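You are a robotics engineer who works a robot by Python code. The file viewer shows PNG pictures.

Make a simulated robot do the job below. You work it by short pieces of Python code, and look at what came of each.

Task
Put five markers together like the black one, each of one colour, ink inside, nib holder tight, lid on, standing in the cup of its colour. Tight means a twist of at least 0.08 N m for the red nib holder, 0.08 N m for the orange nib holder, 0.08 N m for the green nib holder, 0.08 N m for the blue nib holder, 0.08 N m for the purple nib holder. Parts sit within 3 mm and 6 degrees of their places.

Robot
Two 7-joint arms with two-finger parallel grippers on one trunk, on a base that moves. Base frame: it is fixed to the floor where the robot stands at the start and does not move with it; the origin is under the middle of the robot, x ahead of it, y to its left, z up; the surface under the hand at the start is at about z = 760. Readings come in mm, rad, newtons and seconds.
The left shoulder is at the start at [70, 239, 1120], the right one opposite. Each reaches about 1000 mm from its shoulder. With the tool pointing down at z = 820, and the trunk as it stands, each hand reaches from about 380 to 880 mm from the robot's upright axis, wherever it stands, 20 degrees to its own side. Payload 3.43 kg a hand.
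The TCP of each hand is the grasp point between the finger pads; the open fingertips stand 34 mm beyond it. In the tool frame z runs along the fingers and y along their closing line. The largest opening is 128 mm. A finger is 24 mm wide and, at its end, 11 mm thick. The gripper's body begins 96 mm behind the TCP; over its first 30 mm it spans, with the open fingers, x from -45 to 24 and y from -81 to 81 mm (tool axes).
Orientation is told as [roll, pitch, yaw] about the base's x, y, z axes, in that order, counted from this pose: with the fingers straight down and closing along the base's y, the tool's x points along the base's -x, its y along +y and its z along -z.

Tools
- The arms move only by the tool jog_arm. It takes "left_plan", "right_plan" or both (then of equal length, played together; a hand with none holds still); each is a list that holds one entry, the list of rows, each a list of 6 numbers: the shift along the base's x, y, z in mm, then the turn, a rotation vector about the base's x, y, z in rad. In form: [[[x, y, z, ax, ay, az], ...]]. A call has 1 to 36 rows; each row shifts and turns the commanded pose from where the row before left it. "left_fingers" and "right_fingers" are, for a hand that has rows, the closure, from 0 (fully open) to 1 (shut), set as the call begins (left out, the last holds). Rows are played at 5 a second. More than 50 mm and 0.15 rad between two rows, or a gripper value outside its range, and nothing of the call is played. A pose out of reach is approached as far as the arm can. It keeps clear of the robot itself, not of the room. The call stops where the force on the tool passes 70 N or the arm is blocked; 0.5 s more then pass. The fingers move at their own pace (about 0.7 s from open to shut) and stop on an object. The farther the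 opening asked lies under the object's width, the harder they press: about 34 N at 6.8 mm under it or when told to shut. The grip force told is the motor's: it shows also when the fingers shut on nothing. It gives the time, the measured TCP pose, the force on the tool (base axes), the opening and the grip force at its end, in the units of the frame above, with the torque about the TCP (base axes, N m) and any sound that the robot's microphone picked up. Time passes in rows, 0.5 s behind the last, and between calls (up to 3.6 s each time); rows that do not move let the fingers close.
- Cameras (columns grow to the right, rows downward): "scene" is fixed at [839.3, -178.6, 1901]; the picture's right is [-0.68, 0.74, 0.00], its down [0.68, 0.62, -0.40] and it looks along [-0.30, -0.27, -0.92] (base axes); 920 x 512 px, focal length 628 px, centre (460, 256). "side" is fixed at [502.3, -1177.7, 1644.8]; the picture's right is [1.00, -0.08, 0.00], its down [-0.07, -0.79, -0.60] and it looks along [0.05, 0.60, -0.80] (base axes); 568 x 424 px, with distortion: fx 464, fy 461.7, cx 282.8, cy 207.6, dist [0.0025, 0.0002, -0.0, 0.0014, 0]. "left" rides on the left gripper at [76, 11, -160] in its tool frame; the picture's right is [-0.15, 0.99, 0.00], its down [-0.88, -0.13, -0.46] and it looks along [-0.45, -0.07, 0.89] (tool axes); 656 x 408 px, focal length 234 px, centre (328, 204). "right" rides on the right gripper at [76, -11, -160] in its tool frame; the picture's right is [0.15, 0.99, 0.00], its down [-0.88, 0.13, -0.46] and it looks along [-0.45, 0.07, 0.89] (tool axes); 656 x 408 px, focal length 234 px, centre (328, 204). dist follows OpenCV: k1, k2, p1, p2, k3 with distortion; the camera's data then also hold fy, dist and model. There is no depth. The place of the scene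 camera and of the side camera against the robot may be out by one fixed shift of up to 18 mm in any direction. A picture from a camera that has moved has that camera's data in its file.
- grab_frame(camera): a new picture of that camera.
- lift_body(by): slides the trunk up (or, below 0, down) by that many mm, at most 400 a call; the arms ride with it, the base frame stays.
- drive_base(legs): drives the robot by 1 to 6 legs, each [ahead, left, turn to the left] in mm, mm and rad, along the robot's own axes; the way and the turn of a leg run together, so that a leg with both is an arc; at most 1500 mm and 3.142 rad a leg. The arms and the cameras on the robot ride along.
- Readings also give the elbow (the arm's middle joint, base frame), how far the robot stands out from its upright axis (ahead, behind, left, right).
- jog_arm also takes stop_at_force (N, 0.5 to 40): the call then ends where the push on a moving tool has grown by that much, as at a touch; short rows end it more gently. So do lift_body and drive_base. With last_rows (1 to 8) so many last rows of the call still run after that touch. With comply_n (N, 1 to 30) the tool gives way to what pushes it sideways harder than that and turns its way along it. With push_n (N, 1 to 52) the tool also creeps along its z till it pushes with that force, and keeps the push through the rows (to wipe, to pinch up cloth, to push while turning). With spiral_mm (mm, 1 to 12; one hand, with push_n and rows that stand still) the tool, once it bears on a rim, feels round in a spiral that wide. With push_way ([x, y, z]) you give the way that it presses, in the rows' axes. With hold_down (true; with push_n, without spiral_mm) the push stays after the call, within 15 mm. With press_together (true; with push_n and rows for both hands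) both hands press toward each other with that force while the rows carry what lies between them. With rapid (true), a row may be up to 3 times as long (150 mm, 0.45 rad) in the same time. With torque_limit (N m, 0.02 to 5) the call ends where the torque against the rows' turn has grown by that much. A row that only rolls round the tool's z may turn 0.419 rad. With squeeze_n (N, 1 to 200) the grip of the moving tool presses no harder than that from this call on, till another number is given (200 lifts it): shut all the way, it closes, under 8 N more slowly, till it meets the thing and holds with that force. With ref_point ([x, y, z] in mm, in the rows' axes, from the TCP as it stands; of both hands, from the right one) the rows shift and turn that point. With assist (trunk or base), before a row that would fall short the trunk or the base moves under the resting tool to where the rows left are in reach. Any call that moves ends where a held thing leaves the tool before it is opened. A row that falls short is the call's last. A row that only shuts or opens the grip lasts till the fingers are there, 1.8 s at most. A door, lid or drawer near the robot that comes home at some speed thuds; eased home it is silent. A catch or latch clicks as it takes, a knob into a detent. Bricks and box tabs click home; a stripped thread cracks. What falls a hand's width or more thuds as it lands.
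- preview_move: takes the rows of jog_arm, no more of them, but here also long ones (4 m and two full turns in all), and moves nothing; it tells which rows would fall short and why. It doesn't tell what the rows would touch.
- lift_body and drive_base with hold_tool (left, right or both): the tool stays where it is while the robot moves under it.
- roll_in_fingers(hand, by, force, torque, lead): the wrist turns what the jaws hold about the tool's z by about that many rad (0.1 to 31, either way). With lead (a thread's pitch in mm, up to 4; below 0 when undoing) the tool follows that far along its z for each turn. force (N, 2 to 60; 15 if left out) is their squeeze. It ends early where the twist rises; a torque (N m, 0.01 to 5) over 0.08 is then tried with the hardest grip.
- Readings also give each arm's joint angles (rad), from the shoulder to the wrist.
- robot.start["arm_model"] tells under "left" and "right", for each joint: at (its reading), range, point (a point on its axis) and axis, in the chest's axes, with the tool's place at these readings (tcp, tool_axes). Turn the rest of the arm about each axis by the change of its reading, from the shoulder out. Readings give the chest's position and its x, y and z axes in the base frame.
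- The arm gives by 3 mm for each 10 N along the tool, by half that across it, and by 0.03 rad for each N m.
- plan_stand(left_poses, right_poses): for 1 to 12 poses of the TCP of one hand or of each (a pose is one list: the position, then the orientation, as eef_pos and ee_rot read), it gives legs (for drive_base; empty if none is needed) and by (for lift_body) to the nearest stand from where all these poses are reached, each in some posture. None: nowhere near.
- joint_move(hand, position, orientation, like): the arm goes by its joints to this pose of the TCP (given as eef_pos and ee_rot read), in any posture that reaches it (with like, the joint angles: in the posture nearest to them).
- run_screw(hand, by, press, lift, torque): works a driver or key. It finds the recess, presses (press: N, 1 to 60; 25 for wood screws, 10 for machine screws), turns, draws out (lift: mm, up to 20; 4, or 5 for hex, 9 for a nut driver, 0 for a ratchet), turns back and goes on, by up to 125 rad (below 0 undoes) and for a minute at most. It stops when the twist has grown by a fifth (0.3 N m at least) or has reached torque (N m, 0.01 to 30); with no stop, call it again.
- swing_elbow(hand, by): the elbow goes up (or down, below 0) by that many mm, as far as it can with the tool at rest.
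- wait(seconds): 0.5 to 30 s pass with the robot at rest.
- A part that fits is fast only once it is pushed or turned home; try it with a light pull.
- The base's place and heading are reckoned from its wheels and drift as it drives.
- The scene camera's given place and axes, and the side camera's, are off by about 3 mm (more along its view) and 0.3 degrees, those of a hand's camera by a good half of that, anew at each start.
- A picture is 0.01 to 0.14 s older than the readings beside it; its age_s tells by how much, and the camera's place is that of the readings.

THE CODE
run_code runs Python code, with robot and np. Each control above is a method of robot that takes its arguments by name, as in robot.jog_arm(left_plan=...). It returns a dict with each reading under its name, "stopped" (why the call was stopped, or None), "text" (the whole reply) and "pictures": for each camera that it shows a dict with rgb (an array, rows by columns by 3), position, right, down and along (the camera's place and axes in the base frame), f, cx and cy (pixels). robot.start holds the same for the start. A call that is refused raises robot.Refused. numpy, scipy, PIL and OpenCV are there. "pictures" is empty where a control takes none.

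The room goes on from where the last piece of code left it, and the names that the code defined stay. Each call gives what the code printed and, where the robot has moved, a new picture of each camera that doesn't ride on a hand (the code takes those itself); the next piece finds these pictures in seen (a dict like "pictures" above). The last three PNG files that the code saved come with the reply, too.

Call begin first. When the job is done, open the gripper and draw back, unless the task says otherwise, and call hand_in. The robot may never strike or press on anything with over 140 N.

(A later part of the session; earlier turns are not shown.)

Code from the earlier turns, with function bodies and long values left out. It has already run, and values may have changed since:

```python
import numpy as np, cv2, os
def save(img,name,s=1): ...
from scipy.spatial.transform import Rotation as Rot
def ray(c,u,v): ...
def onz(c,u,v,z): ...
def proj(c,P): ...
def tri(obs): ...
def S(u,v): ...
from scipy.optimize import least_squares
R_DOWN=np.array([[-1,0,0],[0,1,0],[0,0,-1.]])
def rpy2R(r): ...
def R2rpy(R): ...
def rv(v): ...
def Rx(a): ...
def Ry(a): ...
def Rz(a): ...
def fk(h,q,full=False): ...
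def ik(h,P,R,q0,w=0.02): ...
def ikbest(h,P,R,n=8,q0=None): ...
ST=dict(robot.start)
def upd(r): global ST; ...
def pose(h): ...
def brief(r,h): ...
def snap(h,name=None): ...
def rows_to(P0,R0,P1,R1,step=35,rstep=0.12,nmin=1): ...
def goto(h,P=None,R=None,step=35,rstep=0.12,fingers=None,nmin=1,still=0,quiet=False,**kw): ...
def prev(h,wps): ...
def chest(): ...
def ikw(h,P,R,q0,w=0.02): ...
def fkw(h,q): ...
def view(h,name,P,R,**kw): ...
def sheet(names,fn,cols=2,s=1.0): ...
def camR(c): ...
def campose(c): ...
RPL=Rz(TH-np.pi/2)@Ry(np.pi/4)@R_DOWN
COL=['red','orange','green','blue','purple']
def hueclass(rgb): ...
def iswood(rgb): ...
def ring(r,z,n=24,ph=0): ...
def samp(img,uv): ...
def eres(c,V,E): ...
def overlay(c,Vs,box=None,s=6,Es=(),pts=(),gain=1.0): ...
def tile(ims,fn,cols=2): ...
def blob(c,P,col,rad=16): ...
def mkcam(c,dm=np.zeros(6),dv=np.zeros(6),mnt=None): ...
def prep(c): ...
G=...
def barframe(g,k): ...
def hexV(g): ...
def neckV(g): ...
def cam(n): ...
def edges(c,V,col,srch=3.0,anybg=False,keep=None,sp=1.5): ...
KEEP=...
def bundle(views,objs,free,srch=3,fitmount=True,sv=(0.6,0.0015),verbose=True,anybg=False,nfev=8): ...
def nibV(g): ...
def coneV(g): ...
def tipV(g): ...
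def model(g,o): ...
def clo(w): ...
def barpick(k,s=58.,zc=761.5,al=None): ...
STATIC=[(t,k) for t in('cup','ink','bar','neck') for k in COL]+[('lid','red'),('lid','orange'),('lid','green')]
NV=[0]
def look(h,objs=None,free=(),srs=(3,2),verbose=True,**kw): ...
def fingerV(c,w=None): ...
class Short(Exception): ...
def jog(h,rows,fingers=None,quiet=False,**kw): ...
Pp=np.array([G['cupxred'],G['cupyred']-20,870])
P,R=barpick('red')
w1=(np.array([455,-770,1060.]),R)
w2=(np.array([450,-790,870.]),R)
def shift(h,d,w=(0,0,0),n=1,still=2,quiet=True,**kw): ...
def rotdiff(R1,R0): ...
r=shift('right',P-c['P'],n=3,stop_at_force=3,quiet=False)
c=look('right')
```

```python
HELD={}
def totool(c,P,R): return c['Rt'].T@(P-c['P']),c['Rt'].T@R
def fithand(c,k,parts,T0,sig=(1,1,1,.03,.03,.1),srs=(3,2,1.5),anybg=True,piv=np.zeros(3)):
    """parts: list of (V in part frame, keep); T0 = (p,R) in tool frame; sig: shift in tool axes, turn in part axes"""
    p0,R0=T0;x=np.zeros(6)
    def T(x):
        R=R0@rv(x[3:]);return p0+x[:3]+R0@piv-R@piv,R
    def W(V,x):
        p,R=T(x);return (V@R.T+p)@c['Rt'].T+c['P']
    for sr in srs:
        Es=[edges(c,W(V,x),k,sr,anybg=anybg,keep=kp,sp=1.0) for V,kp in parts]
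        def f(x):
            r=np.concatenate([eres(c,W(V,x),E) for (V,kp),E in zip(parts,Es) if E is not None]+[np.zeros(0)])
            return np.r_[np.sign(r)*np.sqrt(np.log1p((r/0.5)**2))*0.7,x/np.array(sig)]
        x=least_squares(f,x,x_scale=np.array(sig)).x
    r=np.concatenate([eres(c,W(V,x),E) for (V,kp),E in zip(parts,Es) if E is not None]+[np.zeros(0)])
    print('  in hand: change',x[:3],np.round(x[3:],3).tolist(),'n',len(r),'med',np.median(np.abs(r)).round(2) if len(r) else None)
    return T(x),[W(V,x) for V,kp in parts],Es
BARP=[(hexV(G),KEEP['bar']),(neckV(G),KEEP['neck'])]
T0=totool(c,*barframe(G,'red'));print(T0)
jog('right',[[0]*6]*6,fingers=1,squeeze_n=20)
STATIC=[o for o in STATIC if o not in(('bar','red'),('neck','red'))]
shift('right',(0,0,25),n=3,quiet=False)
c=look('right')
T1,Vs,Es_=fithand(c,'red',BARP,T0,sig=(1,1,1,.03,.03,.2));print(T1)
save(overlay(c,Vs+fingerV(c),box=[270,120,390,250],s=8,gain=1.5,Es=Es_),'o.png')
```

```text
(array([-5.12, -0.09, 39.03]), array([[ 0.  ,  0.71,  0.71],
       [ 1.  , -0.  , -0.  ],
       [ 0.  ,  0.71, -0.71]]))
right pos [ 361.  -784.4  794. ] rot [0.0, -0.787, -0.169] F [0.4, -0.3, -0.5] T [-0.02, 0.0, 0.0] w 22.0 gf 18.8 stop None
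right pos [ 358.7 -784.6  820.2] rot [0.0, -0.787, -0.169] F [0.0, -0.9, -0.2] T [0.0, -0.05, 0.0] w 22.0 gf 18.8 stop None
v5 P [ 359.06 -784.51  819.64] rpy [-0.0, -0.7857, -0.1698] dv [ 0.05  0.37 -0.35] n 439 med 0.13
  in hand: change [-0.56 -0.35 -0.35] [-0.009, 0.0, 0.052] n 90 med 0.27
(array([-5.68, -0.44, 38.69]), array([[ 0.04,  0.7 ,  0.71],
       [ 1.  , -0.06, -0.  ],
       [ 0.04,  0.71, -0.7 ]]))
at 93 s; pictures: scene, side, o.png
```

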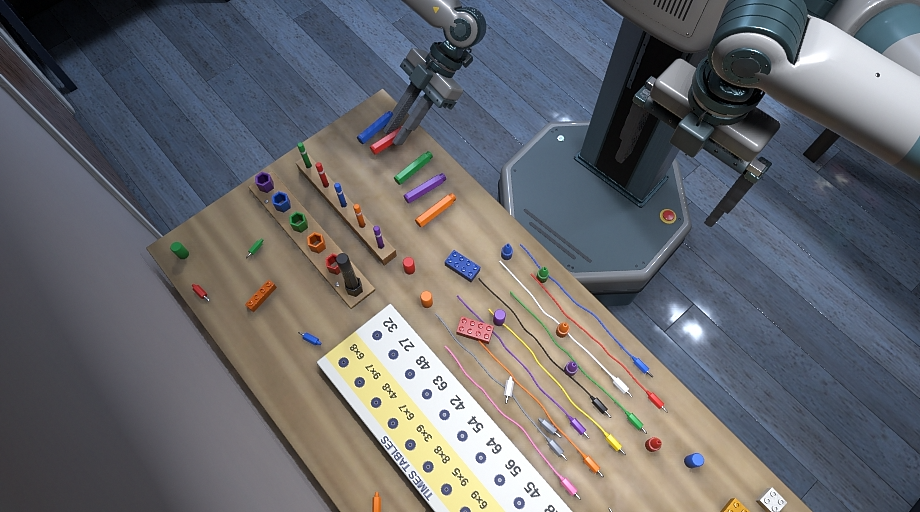

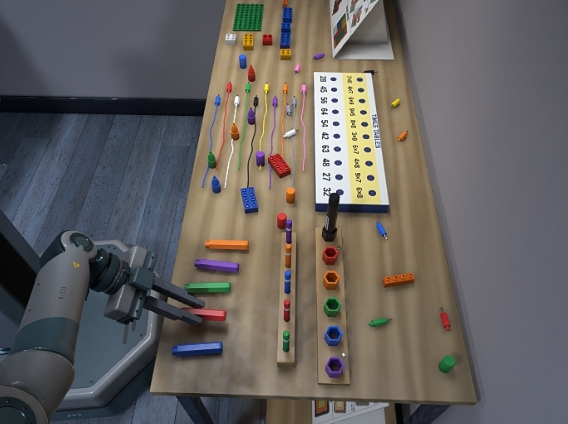

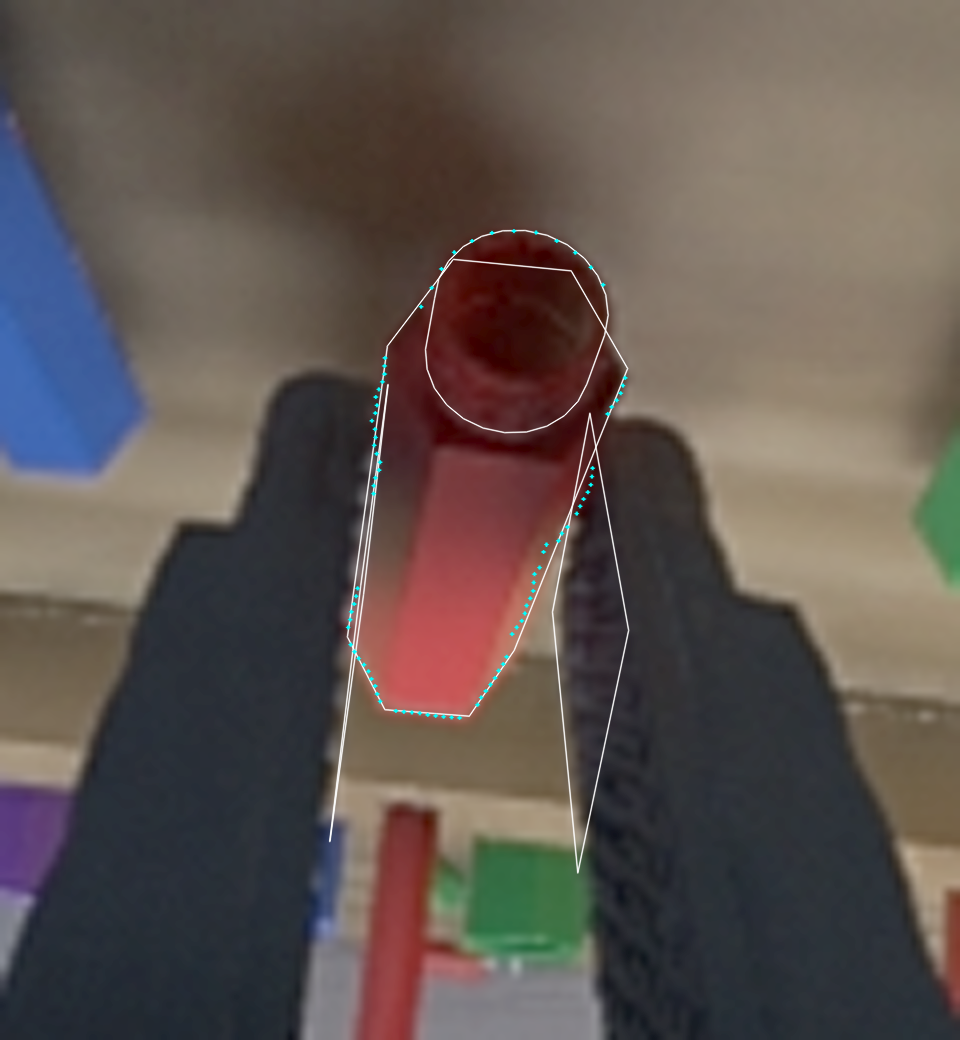

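```python
def path(h,wps,step=30,rstep=0.11,fingers=None,still=2,quiet=True,**kw):
    P0,R0=pose(h);rows=[]
    for P,R in wps:
        rows+=rows_to(P0,R0,P,R,step,rstep);P0,R0=np.asarray(P,float),R
    rows+=[[0.]*6]*still
    while rows:
        r=jog(h,rows[:36],fingers,quiet=quiet,**kw);rows=rows[36:]
    return r
def chk(h,wps):
    P0,R0=pose(h);rows=[]
    for P,R in wps:
        rows+=rows_to(P0,R0,P,R,step=2000,rstep=3.2);P0,R0=np.asarray(P,float),R
    t=robot.preview_move(**{h+'_plan':[rows]})['text']
    if 'short' in t: raise Short(t)
YOFF=-0.4
s2=np.sqrt(.5)
RB_NOM=np.array([[0,s2,s2],[1,0,0],[0,s2,-s2]])
TB=(np.array([T0[0][0],YOFF,T0[0][2]]),RB_NOM)
def toolfor(T,Pw,Rw):
    R=Rw@T[1].T;return np.array(Pw,float)-R@T[0],R
def cupxy(k): return np.array([G['cupx'+k],G['cupy'+k]])
CY=-0.116
def barplace(k,zb,T): return toolfor(T,[*cupxy(k),zb+G['barL']/2],Rz(CY))
P,R=barplace('red',820,TB);print(P,R)
wps=[((430,-800,880),Rz(-0.15)@Ry(-0.6)@R_DOWN),((440,-810,960),Rz(-0.2)@Ry(-0.3)@R_DOWN),((490,-820,1005),Rz(-0.5)@R_DOWN),((580,-830,1005),Rz(-1.1)@Ry(0.4)@R_DOWN),(P+[-8,-60,70],R),(P+[0,0,20],R),(P,R)]
chk('right',wps);path('right',wps,quiet=False)
c=look('right');print(P,np.round(R2rpy(R),4).tolist())
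T1,Vs,Es_=fithand(c,'red',BARP,TB,sig=(1,1,1,.03,.03,.2),anybg=False);print(T1)
def partsW(c,parts,T): return [(V@T[1].T+T[0])@c['Rt'].T+c['P'] for V,kp in parts]
save(overlay(c,partsW(c,BARP,TB)+[model(G,('cup','red'))],box=[270,120,390,250],s=8,gain=1.5,Es=Es_),'o.png')
```

```text
[ 655.36 -696.58  893.59] [[ 0.08  0.99  0.08]
 [ 0.7  -0.12  0.7 ]
 [ 0.71  0.   -0.71]]
right pos [ 655.4 -696.2  891.6] rot [0.011, 0.781, -1.677] F [-0.8, 0.6, -0.5] T [0.03, -0.02, 0.01] w 22.0 gf 18.8 stop None
v6 P [ 655.72 -696.54  890.37] rpy [0.0099, 0.7809, -1.6781] dv [ 0.27 -0.54 -0.52] n 569 med 0.11
[ 655.36 -696.58  893.59] [0.0, 0.7854, -1.6868]
  in hand: change [ 0.13 -0.28 -0.11] [-0.001, 0.005, 0.002] n 17 med 0.13
(array([-4.99, -0.68, 38.92]), array([[-0.  ,  0.71,  0.71],
       [ 1.  , -0.  ,  0.01],
       [ 0.01,  0.71, -0.71]]))
at 100 s; pictures: scene, side, o.png
```

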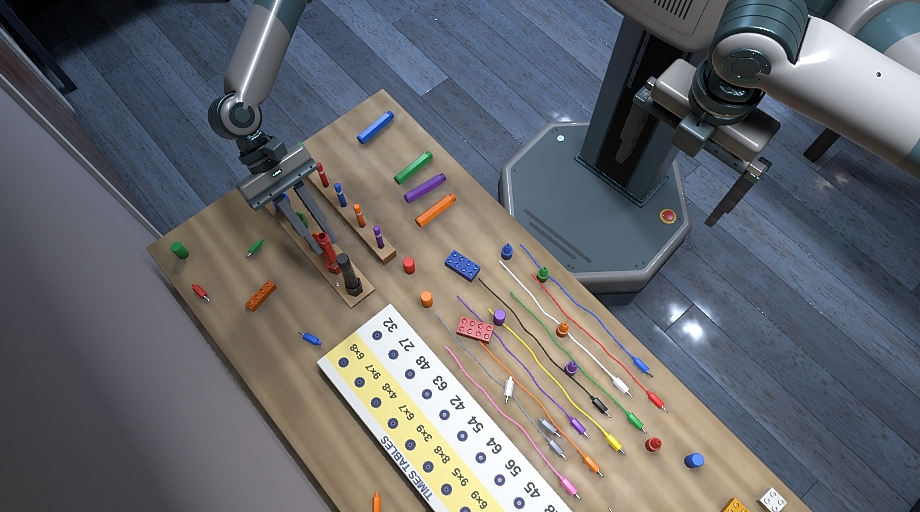

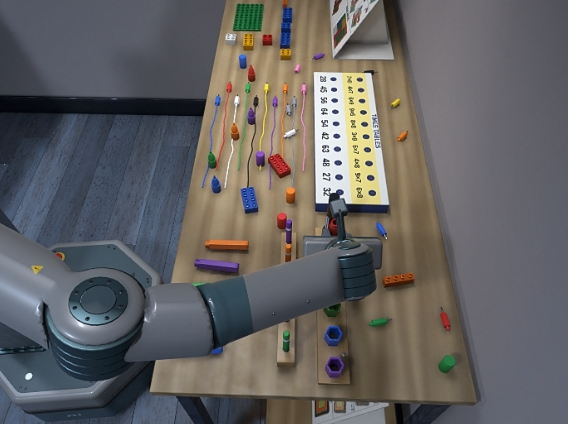

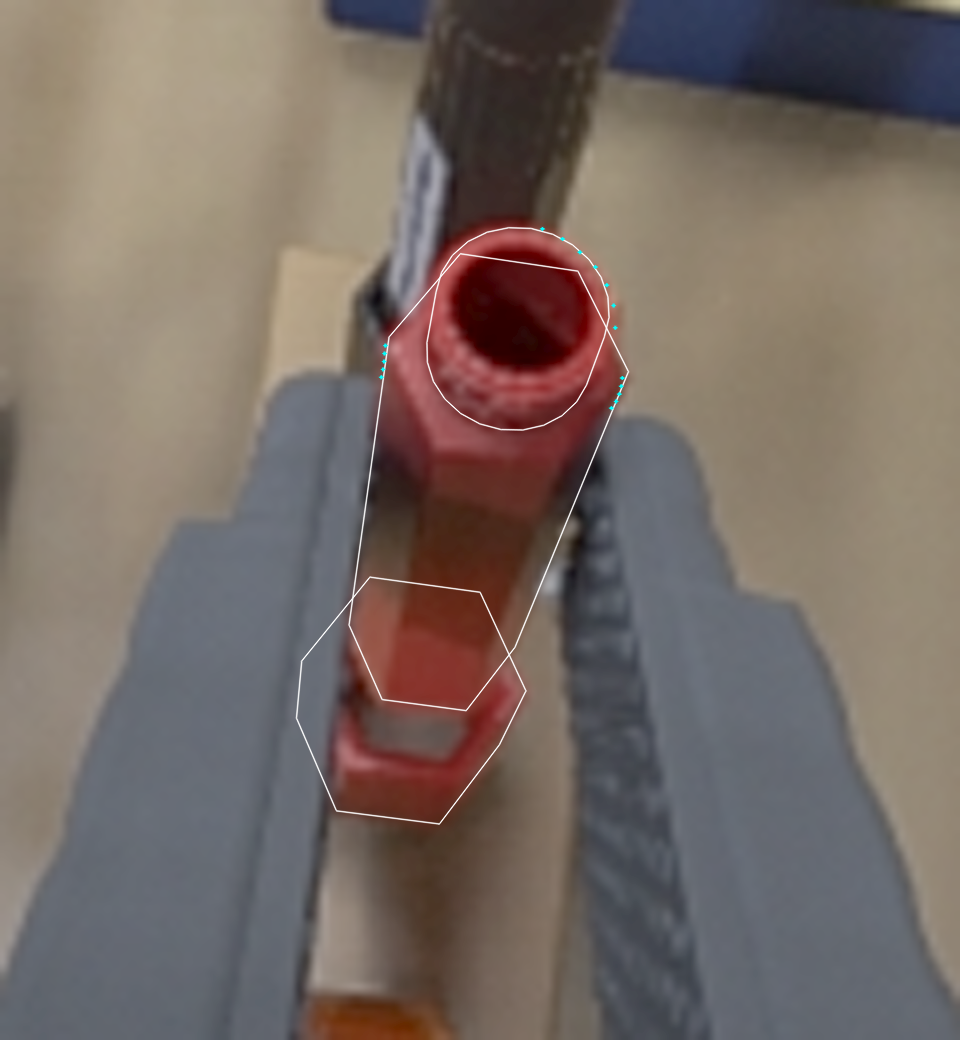

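```python
def partpose(c,T): return c['P']+c['Rt']@T[0],c['Rt']@T[1]
def servo(h,T,ref,Pw,Rw,tol=0.35,rtol=0.006,n=4,objs=None,yawfree=False,c=None):
    """bring point ref (part frame) to Pw and the part's axes to Rw, by camera"""
    for i in range(n+1):
        if c is None or i>0: c=look(h,objs,verbose=False)
        p,Rr=partpose(c,T);pt=p+Rr@np.array(ref,float)
        w=rotdiff(Rw,Rr)
        if yawfree: w=np.cross(Rr[:,2],Rw[:,2])
        d=np.array(Pw,float)-pt
        print('  servo',c['name'],'err',d,np.round(w,4).tolist(),'n',sum(len(E[0]) for o,E in c['Es']))
        if (np.linalg.norm(d[:2])<tol and abs(d[2])<1.0 and np.abs(w[:2]).max()<rtol and abs(w[2])<0.015) or i==n: break
        if np.abs(w).max()<rtol*0.7: w=np.zeros(3)
        dd=d-(rv(w)@(pt-c['P'])-(pt-c['P']))
        shift(h,dd,w,n=max(1,int(np.ceil(np.linalg.norm(dd)/12))))
    c['pt']=pt
    return c
BOT=(0,0,-G['barL']/2)
c=servo('right',TB,BOT,[*cupxy('red'),804],Rz(CY),c=c)
r=shift('right',(0,0,-12),n=8,stop_at_force=4,quiet=False)
c=look('right');p,Rr=partpose(c,TB);print(p+Rr@BOT,cupxy('red'))
save(overlay(c,partsW(c,BARP,TB)+[model(G,('cup','red'))],box=[270,120,390,250],s=8,gain=1.5),'o.png')
```

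```text
servo v6 err [ -0.8    0.34 -12.67] [0.0052, 0.0065, -0.0017] n 569
  servo v7 err [-1.2   0.14 -1.49] [-0.0013, 0.0002, -0.0013] n 618
  servo v8 err [ 0.26 -0.27  1.22] [-0.0017, -0.0005, -0.002] n 623
  servo v9 err [-0.35  0.54 -0.46] [-0.0011, 0.0, -0.0016] n 611
  servo v10 err [ 0.39 -0.29 -0.09] [-0.001, -0.0005, -0.0019] n 603
right pos [ 654.8 -695.1  866.5] rot [-0.002, 0.785, -1.686] F [0.0, -1.6, 0.1] T [-0.04, 0.02, 0.04] w 22.0 gf 18.1 stop None
v11 P [ 655.49 -696.57  865.61] rpy [-0.0011, 0.7841, -1.6857] dv [ 0.25 -0.84 -0.66] n 622 med 0.12
[ 657.75 -672.78  791.99] [ 657.73 -672.72]
at 105 s; pictures: scene, side, o.png
```

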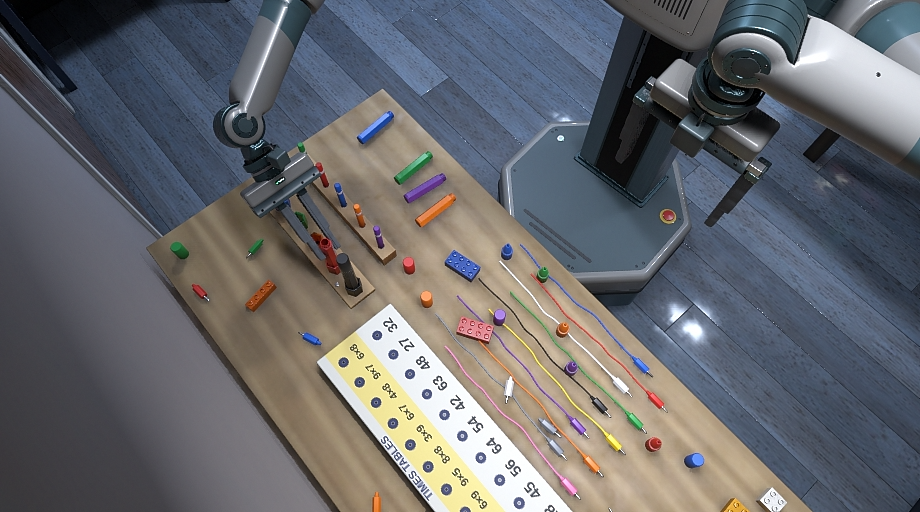

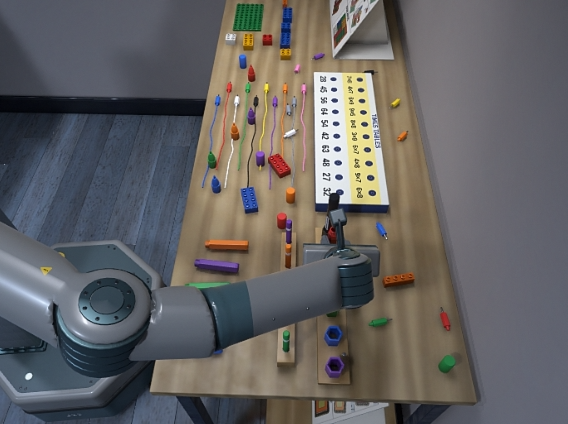

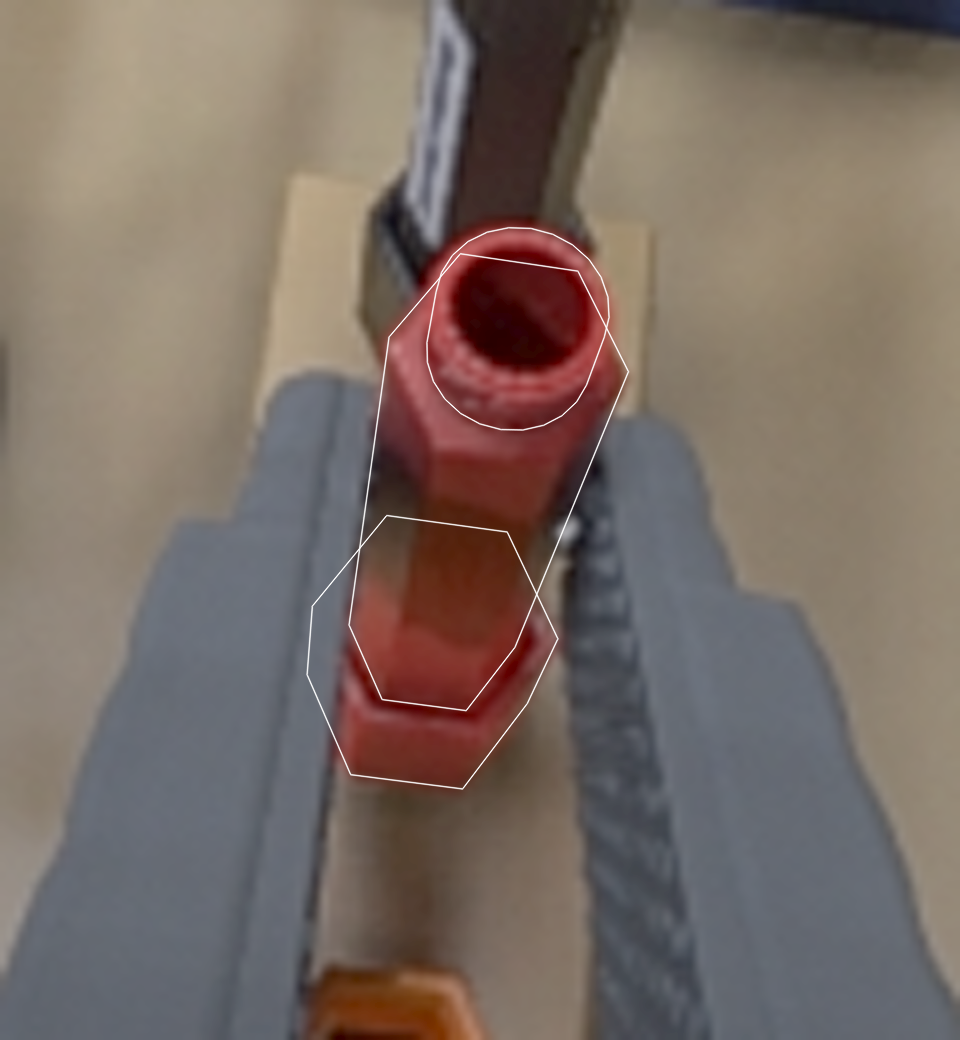

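```python
r=shift('right',(0,0,-18),n=6,still=0,stop_at_force=4,quiet=False)
if not r['stopped']: r=shift('right',(0,0,-7),n=7,stop_at_force=3,quiet=False)
c=look('right');p,Rr=partpose(c,TB);pb=p+Rr@BOT;print(pb,cupxy('red'))
if pb[2]<773:
    jog('right',[[0]*6]*4,fingers=clo(42))
    shift('right',-c['Rt'][:,2]*50+[0,0,30],n=4,quiet=False)
    c=look('right')
    def upV(V,k,z0=770.): return V@Rz(CY).T+[*cupxy(k),z0+G['barL']/2]
    save(overlay(c,[upV(V,'red') for V,_ in BARP]+[model(G,('cup','red'))],box=[250,40,410,220],s=6,gain=1.3),'o.png')
```

```text
right pos [ 654.3 -696.1  848.8] rot [-0.002, 0.787, -1.686] F [1.0, 0.2, -0.3] T [0.02, 0.01, 0.0] w 22.0 gf 18.4 stop None
   !! stopped in row 7 (right hand): the force on the tool changed by as much as was asked; the commanded pose now lies on the row's line, as far along as the tool got
right pos [ 655.4 -696.2  845.4] rot [0.0, 0.787, -1.686] F [0.7, -0.8, 1.2] T [0.01, -0.03, -0.01] w 22.0 gf 17.8 stop stopped in row 7 (right hand): the force on the tool changed by as much as was asked; the commanded pose now lies on the row's line, as far along as the tool got
v12 P [ 654.97 -696.94  844.24] rpy [-0.0003, 0.787, -1.6853] dv [-0.33 -0.54 -0.13] n 660 med 0.14
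[ 657.3  -672.96  770.68] [ 657.73 -672.72]
right pos [ 655.3 -696.2  845.1] rot [-0.002, 0.787, -1.686] F [0.9, -0.3, 0.3] T [0.01, 0.0, 0.01] w 42.3 gf 0.0 stop None
right pos [ 651.6 -731.5  909.9] rot [-0.002, 0.787, -1.686] F [-0.5, -0.6, -0.1] T [-0.01, 0.0, -0.02] w 42.3 gf 0.1 stop None
v13 P [ 651.59 -732.5   909.84] rpy [-0.0015, 0.7868, -1.6868] dv [-0.18 -0.94  0.27] n 604 med 0.13
at 111 s; pictures: scene, side, o.png
```

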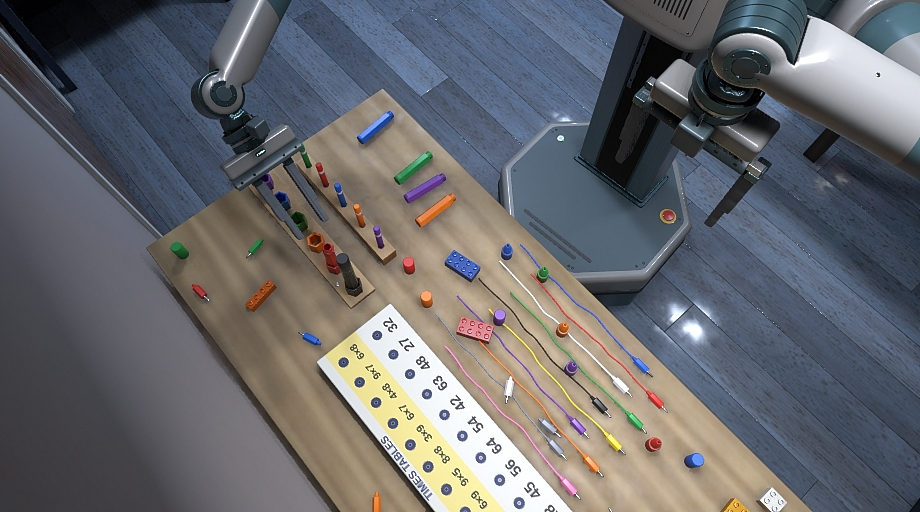

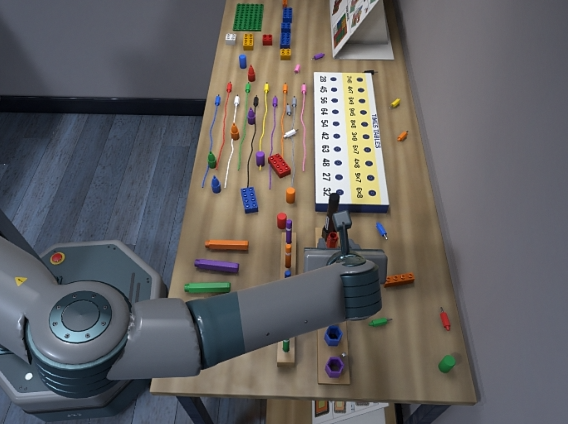

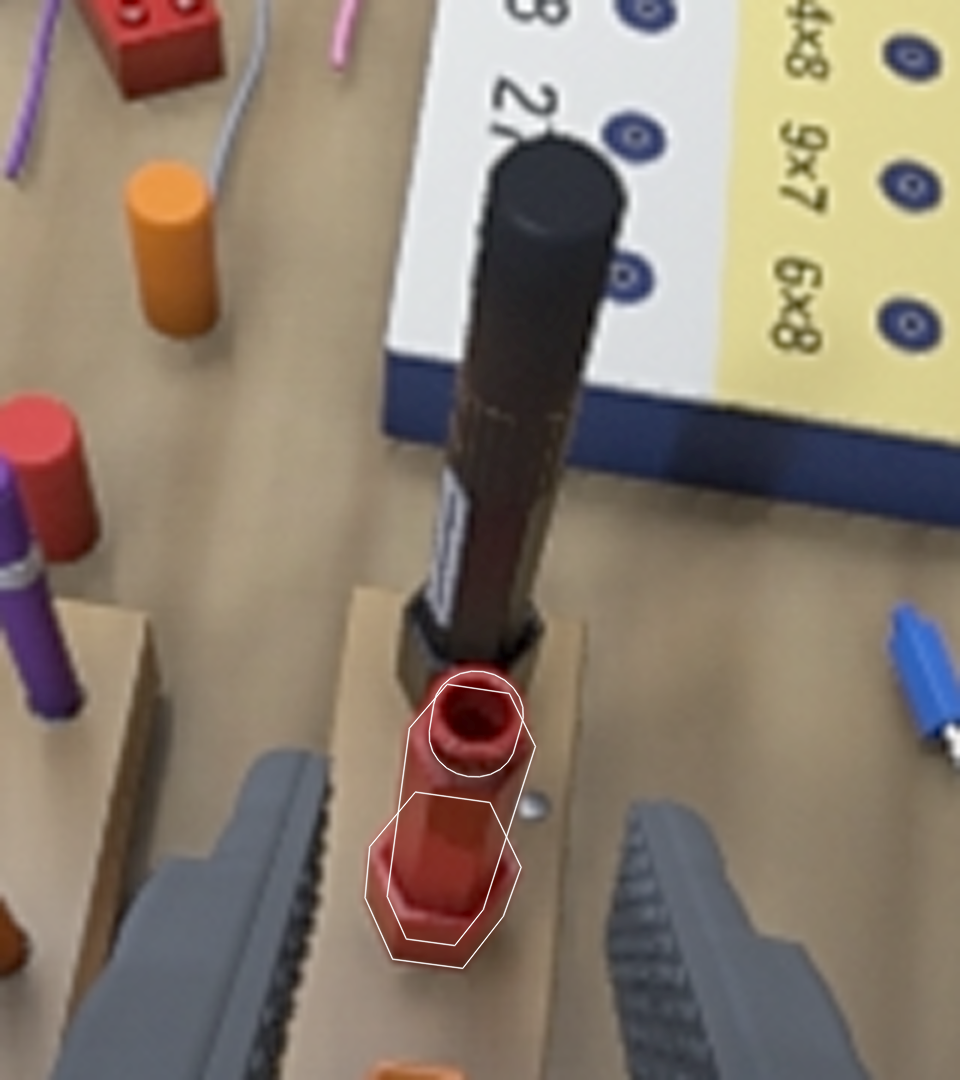

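```python
def nedges(c,o): return sum(len(E[0]) for oo,E in c['Es'] if oo==o)
def pick_bar(k):
    global STATIC,TB
    P,R=barpick(k)
    wps=[((590,-830,1005),Rz(-1.1)@Ry(0.4)@R_DOWN),((490,-810,1000),Rz(-0.5)@R_DOWN),((450,(-810+P[1])/2,940),Rz(-0.2)@Ry(-0.3)@R_DOWN),((P[0]+60,P[1],870),Rz(-0.15)@Ry(-0.6)@R_DOWN),(P+[0,0,32],R)]
    chk('right',wps+[(P,R)]);path('right',wps,fingers=clo(38))
    fr=['barx'+k,'bary'+k,'bara'+k];old=np.array([G[f] for f in fr])
    c=look('right',free=fr,srs=(4,3,2));print('barrel moved by',np.array([G[f] for f in fr])-old,nedges(c,('bar',k)))
    save(overlay(c,[model(G,o) for o,E in c['Es']]+fingerV(c),box=[150,60,510,280],s=3),'o0.png')
    assert nedges(c,('bar',k))>30
    P,R=barpick(k)
    shift('right',P+[0,0,6]-c['P'],rotdiff(R,c['Rt']),n=3)
    c=look('right')
    r=shift('right',P-c['P'],n=3,stop_at_force=3)
    c=look('right');print('to go',P-c['P']);assert np.linalg.norm(P-c['P'])<2.5
    T0=totool(c,*barframe(G,k));print(T0[0],Rot.from_matrix(RB_NOM.T@T0[1]).as_rotvec())
    ax=Rot.from_matrix(RB_NOM.T@T0[1]).as_rotvec()[0]
    TB=(np.array([T0[0][0],YOFF,T0[0][2]]),RB_NOM@Rx(ax))
    jog('right',[[0]*6]*6,fingers=1,squeeze_n=20)
    STATIC=[o for o in STATIC if o not in(('bar',k),('neck',k))]
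    shift('right',(0,0,25),n=3,quiet=False)
    c=look('right')
    T1,Vs,Es_=fithand(c,k,BARP,TB,sig=(1,1,1,.03,.03,.2))
    save(overlay(c,partsW(c,BARP,TB),box=[270,120,390,250],s=6,gain=1.5),'o1.png')
    assert 21.3<ST['right_grip_width']<23
def place_bar(k):
    P,R=barplace(k,822,TB);P0,R0=pose('right')
    wps=[((P0[0]+60,P0[1],880),Rz(-0.15)@Ry(-0.6)@R_DOWN),((445,(P0[1]-810)/2,965),Rz(-0.2)@Ry(-0.3)@R_DOWN),((490,-820,1010),Rz(-0.5)@R_DOWN),((580,min(-830,P[1]-20),1005),Rz(-1.1)@Ry(0.4)@R_DOWN),(P+[-4,-30,70],R),(P+[0,0,20],R),(P,R)]
    chk('right',wps+[(P-[0,0,52],R)]);path('right',wps,quiet=False)
    c=look('right')
    T1,Vs,Es_=fithand(c,k,BARP,TB,sig=(1,1,1,.03,.03,.2),anybg=False)
    assert np.linalg.norm(T1[0]-TB[0])<1.5
    c=servo('right',TB,BOT,[*cupxy(k),804],Rz(CY),c=c,tol=0.5,n=3)
    save(overlay(c,partsW(c,BARP,TB)+[model(G,('cup',k))],box=[270,120,390,250],s=6,gain=1.5),'o1.png')
    r=shift('right',(0,0,-12),n=8,still=0,stop_at_force=4,quiet=False)
    assert not r['stopped']
    r=shift('right',(0,0,-17),n=6,still=0,stop_at_force=4)
    if not r['stopped']: r=shift('right',(0,0,-7),n=7,stop_at_force=3)
    c=look('right');p,Rr=partpose(c,TB);pb=p+Rr@BOT;print(pb,cupxy(k))
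    assert pb[2]<773
    jog('right',[[0]*6]*4,fingers=clo(42))
    shift('right',-c['Rt'][:,2]*50+[0,0,30],n=4)
    c=look('right')
    save(overlay(c,[upV(V,k,770.5) for V,_ in BARP]+[model(G,('cup',k))],box=[250,40,410,220],s=4,gain=1.3),'o2.png')
pick_bar('orange')
```

```text
v14 P [ 408.32 -611.68  826.02] rpy [0.0016, -0.7814, -0.1227] dv [-0.1   0.87  0.25] n 592 med 0.16
barrel moved by [-0.09 -0.15  0.01] 74
v15 P [ 407.96 -614.23  799.99] rpy [0.0018, -0.7921, -0.1144] dv [-0.41 -0.08 -0.15] n 382 med 0.16
v16 P [ 408.86 -613.06  794.31] rpy [0.0026, -0.7928, -0.1152] dv [ 0.05  0.22 -0.03] n 344 med 0.17
to go [-0.37 -0.21 -0.29]
[-4.19 -0.29 39.17] [ 0.01 -0.    0.  ]
right pos [ 408.1 -612.8  794.6] rot [-0.002, -0.79, -0.115] F [-0.3, -0.5, -0.7] T [0.01, 0.01, 0.03] w 22.0 gf 19.3 stop None
right pos [ 408.1 -612.4  819.9] rot [0.0, -0.793, -0.111] F [0.6, 1.0, 0.2] T [0.0, 0.04, -0.03] w 22.0 gf 19.2 stop None
v17 P [ 408.49 -612.54  819.83] rpy [-0.0008, -0.79, -0.1122] dv [ 0.25  0.34 -0.2 ] n 439 med 0.16
  in hand: change [-0.36  0.26 -0.59] [-0.018, -0.006, -0.006] n 89 med 0.18
at 123 s; pictures: scene, side, o0.png, o1.png
```

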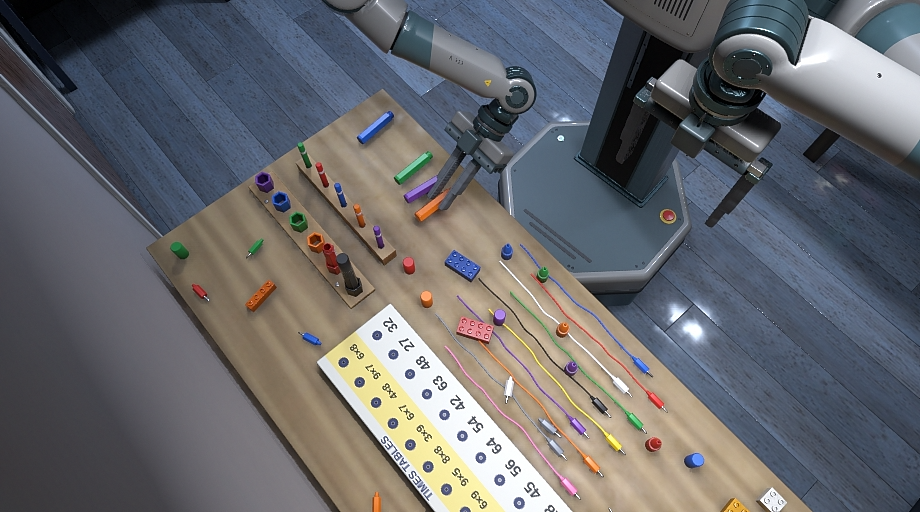

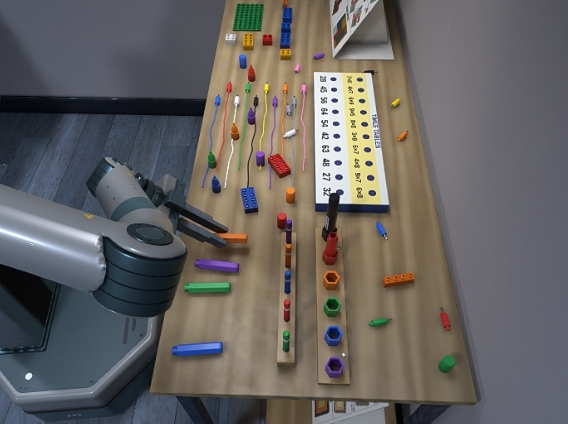

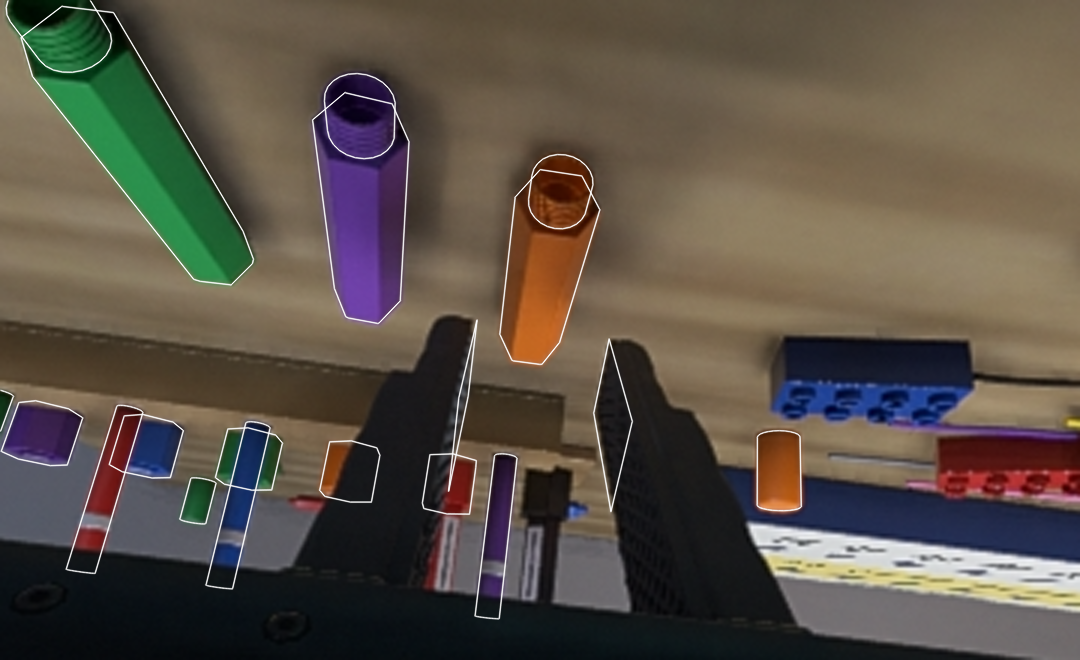

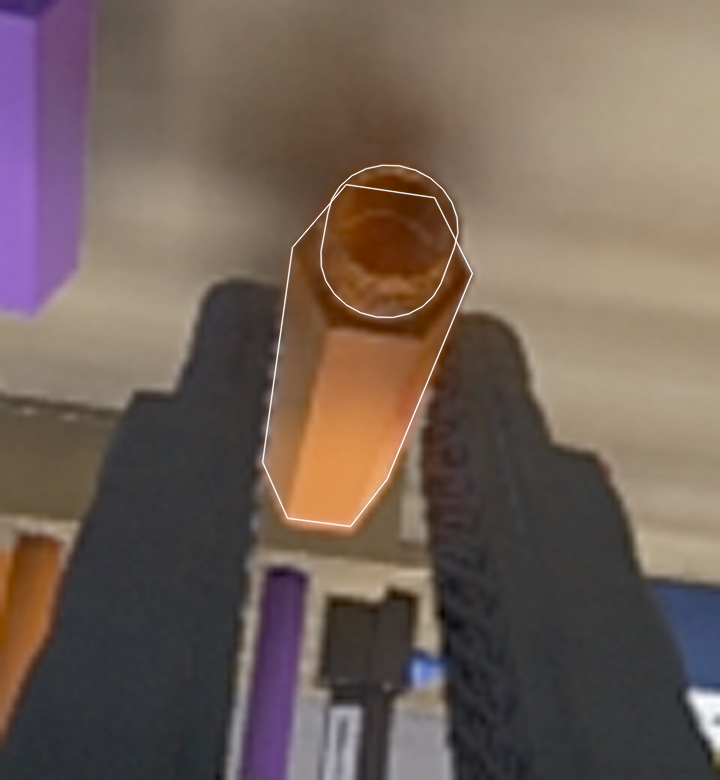

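```python
def refit_bar(k,c):
    global TB
    TB,Vs,Es_=fithand(c,k,BARP,TB,sig=(.6,.05,.6,.015,.001,.001))
    save(overlay(c,Vs,box=[270,120,390,250],s=6,gain=1.5,Es=Es_),'o0.png')
refit_bar('orange',cam('v17'))
place_bar('orange')
```

```text
in hand: change [-0.37  0.03 -0.77] [-0.016, -0.0, -0.0] n 77 med 0.2
right pos [ 648.6 -758.9  892.8] rot [-0.001, 0.795, -1.685] F [-0.1, 0.2, -1.0] T [0.01, -0.02, 0.01] w 21.9 gf 19.3 stop None
v18 P [ 649.77 -759.06  892.7 ] rpy [0.0002, 0.7954, -1.6866] dv [ 0.67 -0.59 -0.03] n 548 med 0.14
  in hand: change [ 0.16 -0.2   0.05] [0.002, 0.016, 0.16] n 22 med 0.2
  servo v18 err [ -1.7    2.35 -16.2 ] [-0.0017, 0.0004, -0.0] n 548
  servo v19 err [-0.32 -0.5  -0.22] [-0.0025, 0.0003, -0.0003] n 560
  servo v20 err [-0.17 -0.26  0.06] [-0.0025, -0.0, 0.0] n 568
right pos [ 647.  -755.9  865.9] rot [0.006, 0.796, -1.684] F [1.7, -1.5, 0.2] T [-0.08, -0.06, -0.08] w 22.0 gf 19.3 stop None
   !! stopped in row 9 (right hand): the force on the tool changed by as much as was asked; the commanded pose now lies on the row's line, as far along as the tool got
right pos [ 648.2 -756.6  842.4] rot [-0.001, 0.795, -1.691] F [-0.2, -0.4, 0.9] T [0.02, -0.02, 0.0] w 22.0 gf 19.8 stop stopped in row 9 (right hand): the force on the tool changed by as much as was asked; the commanded pose now lies on the row's line, as far along as the tool got
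v21 P [ 647.59 -757.43  843.11] rpy [-0.0016, 0.7958, -1.6928] dv [-0.24 -0.73 -0.32] n 636 med 0.17
[ 650.08 -733.21  770.61] [ 650.52 -732.52]
right pos [ 648.1 -756.9  842.1] rot [-0.001, 0.795, -1.693] F [0.6, -0.2, -0.1] T [-0.02, 0.01, -0.02] w 42.5 gf 0.0 stop None
v22 P [ 643.15 -792.97  908.88] rpy [-0.0035, 0.7966, -1.6938] dv [-0.33 -1.48  0.36] n 624 med 0.15
at 140 s; pictures: scene, side, o0.png, o1.png, o2.png
```

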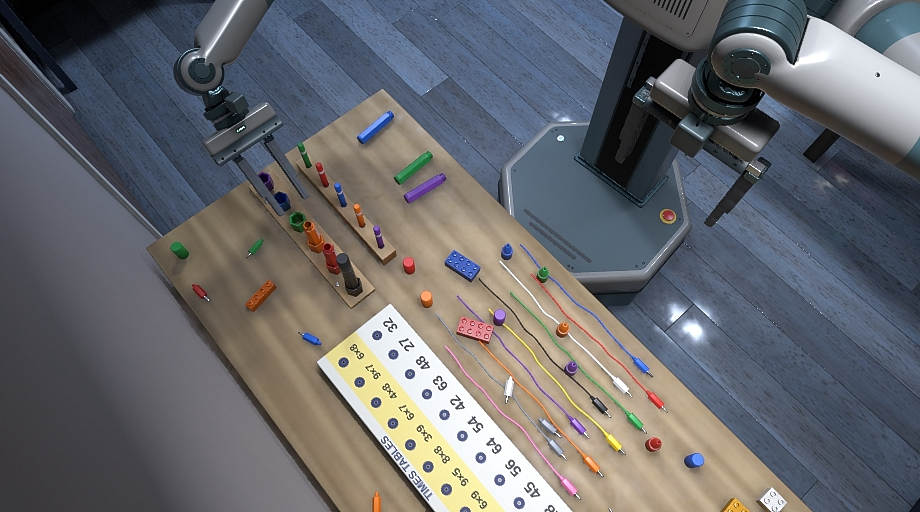

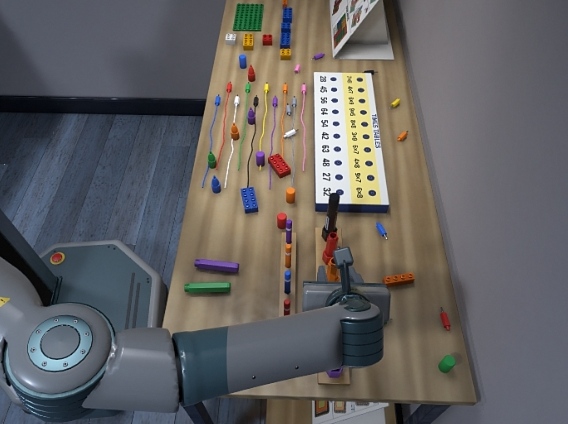

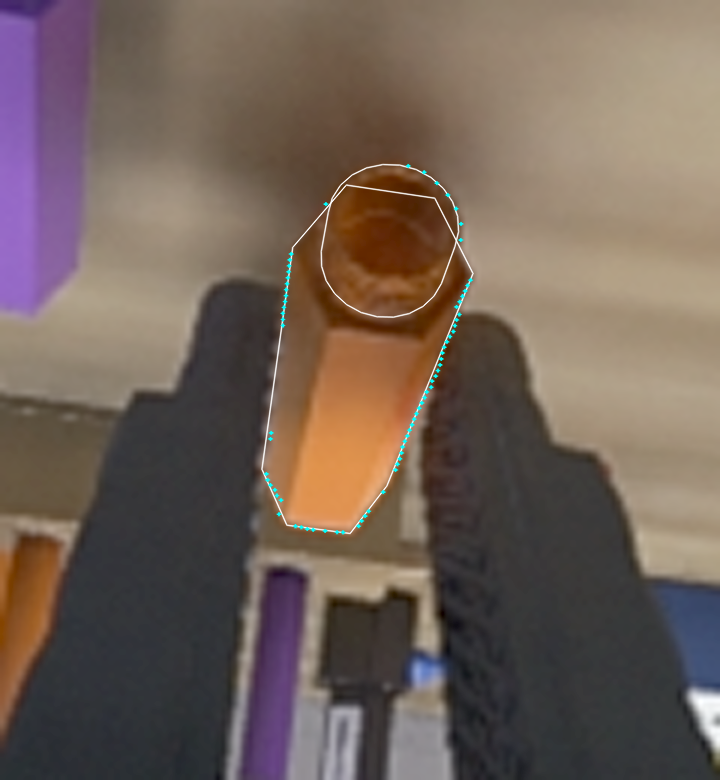

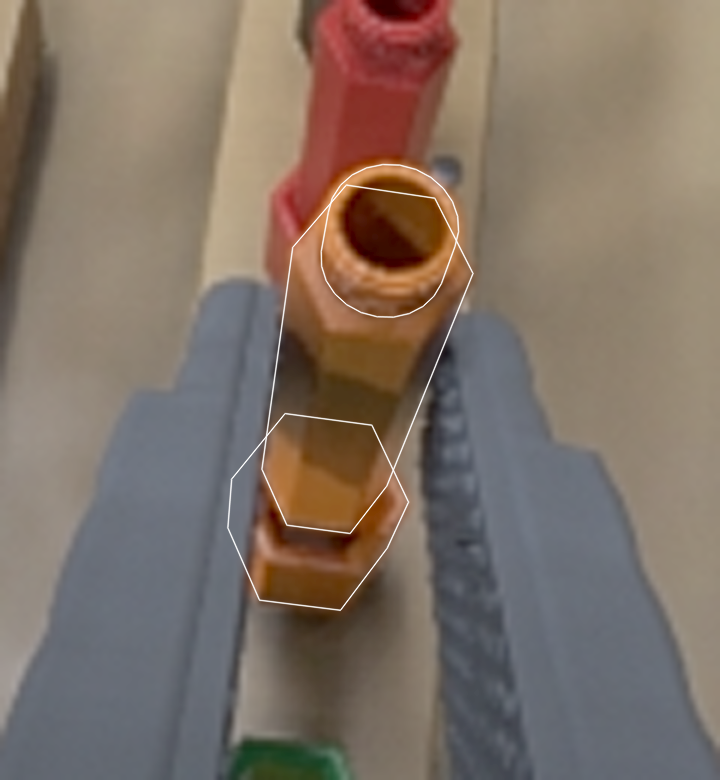

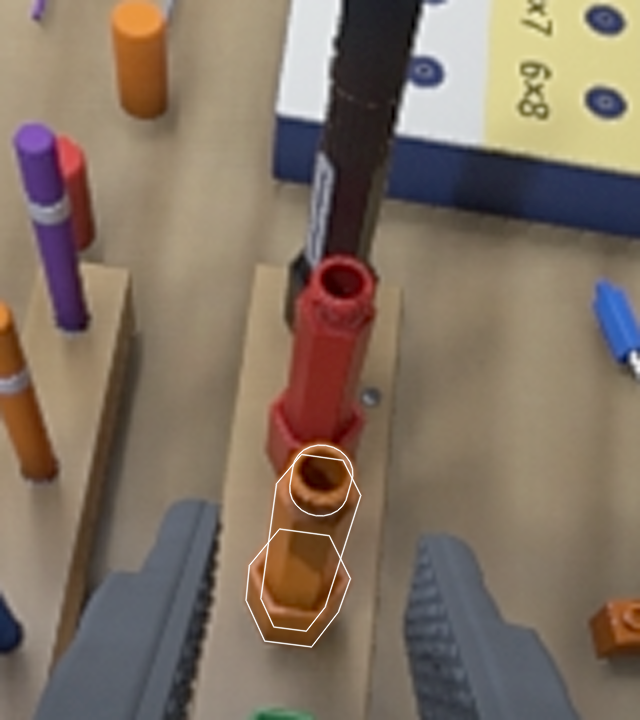

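```python
def place_bar(k):
    global TB
    P,R=barplace(k,822,TB);P0,R0=pose('right')
    wps=[((P0[0]+60,P0[1],880),Rz(-0.15)@Ry(-0.6)@R_DOWN),((445,(P0[1]-810)/2,965),Rz(-0.2)@Ry(-0.3)@R_DOWN),((490,-820,1010),Rz(-0.5)@R_DOWN),((580,min(-830,P[1]+20),1005),Rz(-1.1)@Ry(0.4)@R_DOWN),(P+[-2,-10,70],R),(P+[0,0,20],R),(P,R)]
    chk('right',wps+[(P-[0,0,52],R)]);path('right',wps,quiet=False)
    c=look('right')
    T1,Vs,Es_=fithand(c,k,BARP,TB,sig=(1,1,1,.03,.03,.2),anybg=False)
    assert np.linalg.norm(T1[0]-TB[0])<1.5
    ro=Rot.from_matrix(TB[1].T@T1[1]).as_rotvec()[2]
    if abs(ro)>0.08: TB=(TB[0],TB[1]@Rz(0.7*ro))
    c=servo('right',TB,BOT,[*cupxy(k),804],Rz(CY),c=c,tol=0.5,n=3)
    save(overlay(c,partsW(c,BARP,TB)+[model(G,('cup',k))],box=[270,120,390,250],s=6,gain=1.5),'o1.png')
    r=shift('right',(0,0,-12),n=8,still=0,stop_at_force=4,quiet=False)
    assert not r['stopped']
    r=shift('right',(0,0,-17),n=6,still=0,stop_at_force=4)
    if not r['stopped']: r=shift('right',(0,0,-7),n=7,stop_at_force=3)
    c=look('right');p,Rr=partpose(c,TB);pb=p+Rr@BOT;print(pb,cupxy(k))
    assert pb[2]<773
    jog('right',[[0]*6]*4,fingers=clo(42))
    shift('right',-c['Rt'][:,2]*35+[0,0,45],n=4)
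    c=look('right')
    save(overlay(c,[upV(V,k,770.5) for V,_ in BARP]+[model(G,('cup',k))],box=[250,40,410,220],s=4,gain=1.3),'o2.png')
pick_bar('green');refit_bar('green',cam('v%d'%NV[0]));place_bar('green')
```

```text
v23 P [ 366.29 -717.76  827.21] rpy [0.0037, -0.784, -0.0648] dv [ 0.23  0.21 -0.29] n 387 med 0.16
barrel moved by [-0.25  0.04 -0.  ] 70
v24 P [ 365.66 -716.29  799.9 ] rpy [0.0016, -0.7845, -0.0638] dv [-0.11  0.36 -0.16] n 268 med 0.14
v25 P [ 366.87 -716.84  793.8 ] rpy [0.001, -0.7836, -0.0635] dv [-0.38  0.03 -0.03] n 235 med 0.16
to go [-0.17 -0.11  0.23]
[-5.04 -0.22 38.89] [-0.  0.  0.]
right pos [ 366.6 -716.3  793.5] rot [0.0, -0.784, -0.063] F [-0.6, 0.1, 1.1] T [-0.01, -0.04, -0.01] w 22.2 gf 19.7 stop None
right pos [ 364.8 -716.   818.3] rot [0.0, -0.783, -0.062] F [0.3, -0.1, 0.4] T [0.02, 0.02, -0.01] w 22.2 gf 19.4 stop None
v26 P [ 366.45 -716.49  817.76] rpy [0.0006, -0.782, -0.0629] dv [ 0.39  0.21 -0.39] n 263 med 0.12
  in hand: change [-0.16 -0.58 -0.41] [-0.009, 0.011, 0.126] n 65 med 0.31
  in hand: change [-0.22 -0.02  0.02] [-0.01, -0.0, 0.0] n 54 med 0.25
right pos [ 643.7 -818.5  892.6] rot [-0.005, 0.791, -1.691] F [-0.2, -0.2, -0.5] T [-0.01, -0.03, 0.01] w 22.2 gf 19.1 stop None
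v27 P [ 643.56 -818.63  892.69] rpy [-0.0059, 0.7919, -1.6907] dv [-0.3   0.23  0.01] n 547 med 0.14
  in hand: change [ 0.1  -0.05  0.13] [0.011, 0.009, 0.142] n 22 med 0.1
  servo v27 err [ -1.91   2.62 -15.25] [0.0044, -0.0046, -0.0998] n 547
  servo v28 err [-0.17 -0.47  0.44] [-0.0011, -0.0006, -0.0037] n 592
   !! stopped in row 8 (right hand): the force on the tool changed by as much as was asked; the commanded pose now lies on the row's line, as far along as the tool got
right pos [ 638.  -815.6  871.5] rot [-0.004, 0.794, -1.782] F [-1.3, -1.1, 2.1] T [-0.04, 0.07, 0.02] w 22.2 gf 19.0 stop stopped in row 8 (right hand): the force on the tool changed by as much as was asked; the commanded pose now lies on the row's line, as far along as the tool got
Traceback (most recent call last):
  File "code26", line 24, in <module>
    pick_bar('green');refit_bar('green',cam('v%d'%NV[0]));place_bar('green')
                                                          ~~~~~~~~~^^^^^^^^^
  File "code26", line 15, in place_bar
    assert not r['stopped']
           ^^^^^^^^^^^^^^^^
AssertionError
at 161 s; pictures: scene, side, o0.png, o1.png
```

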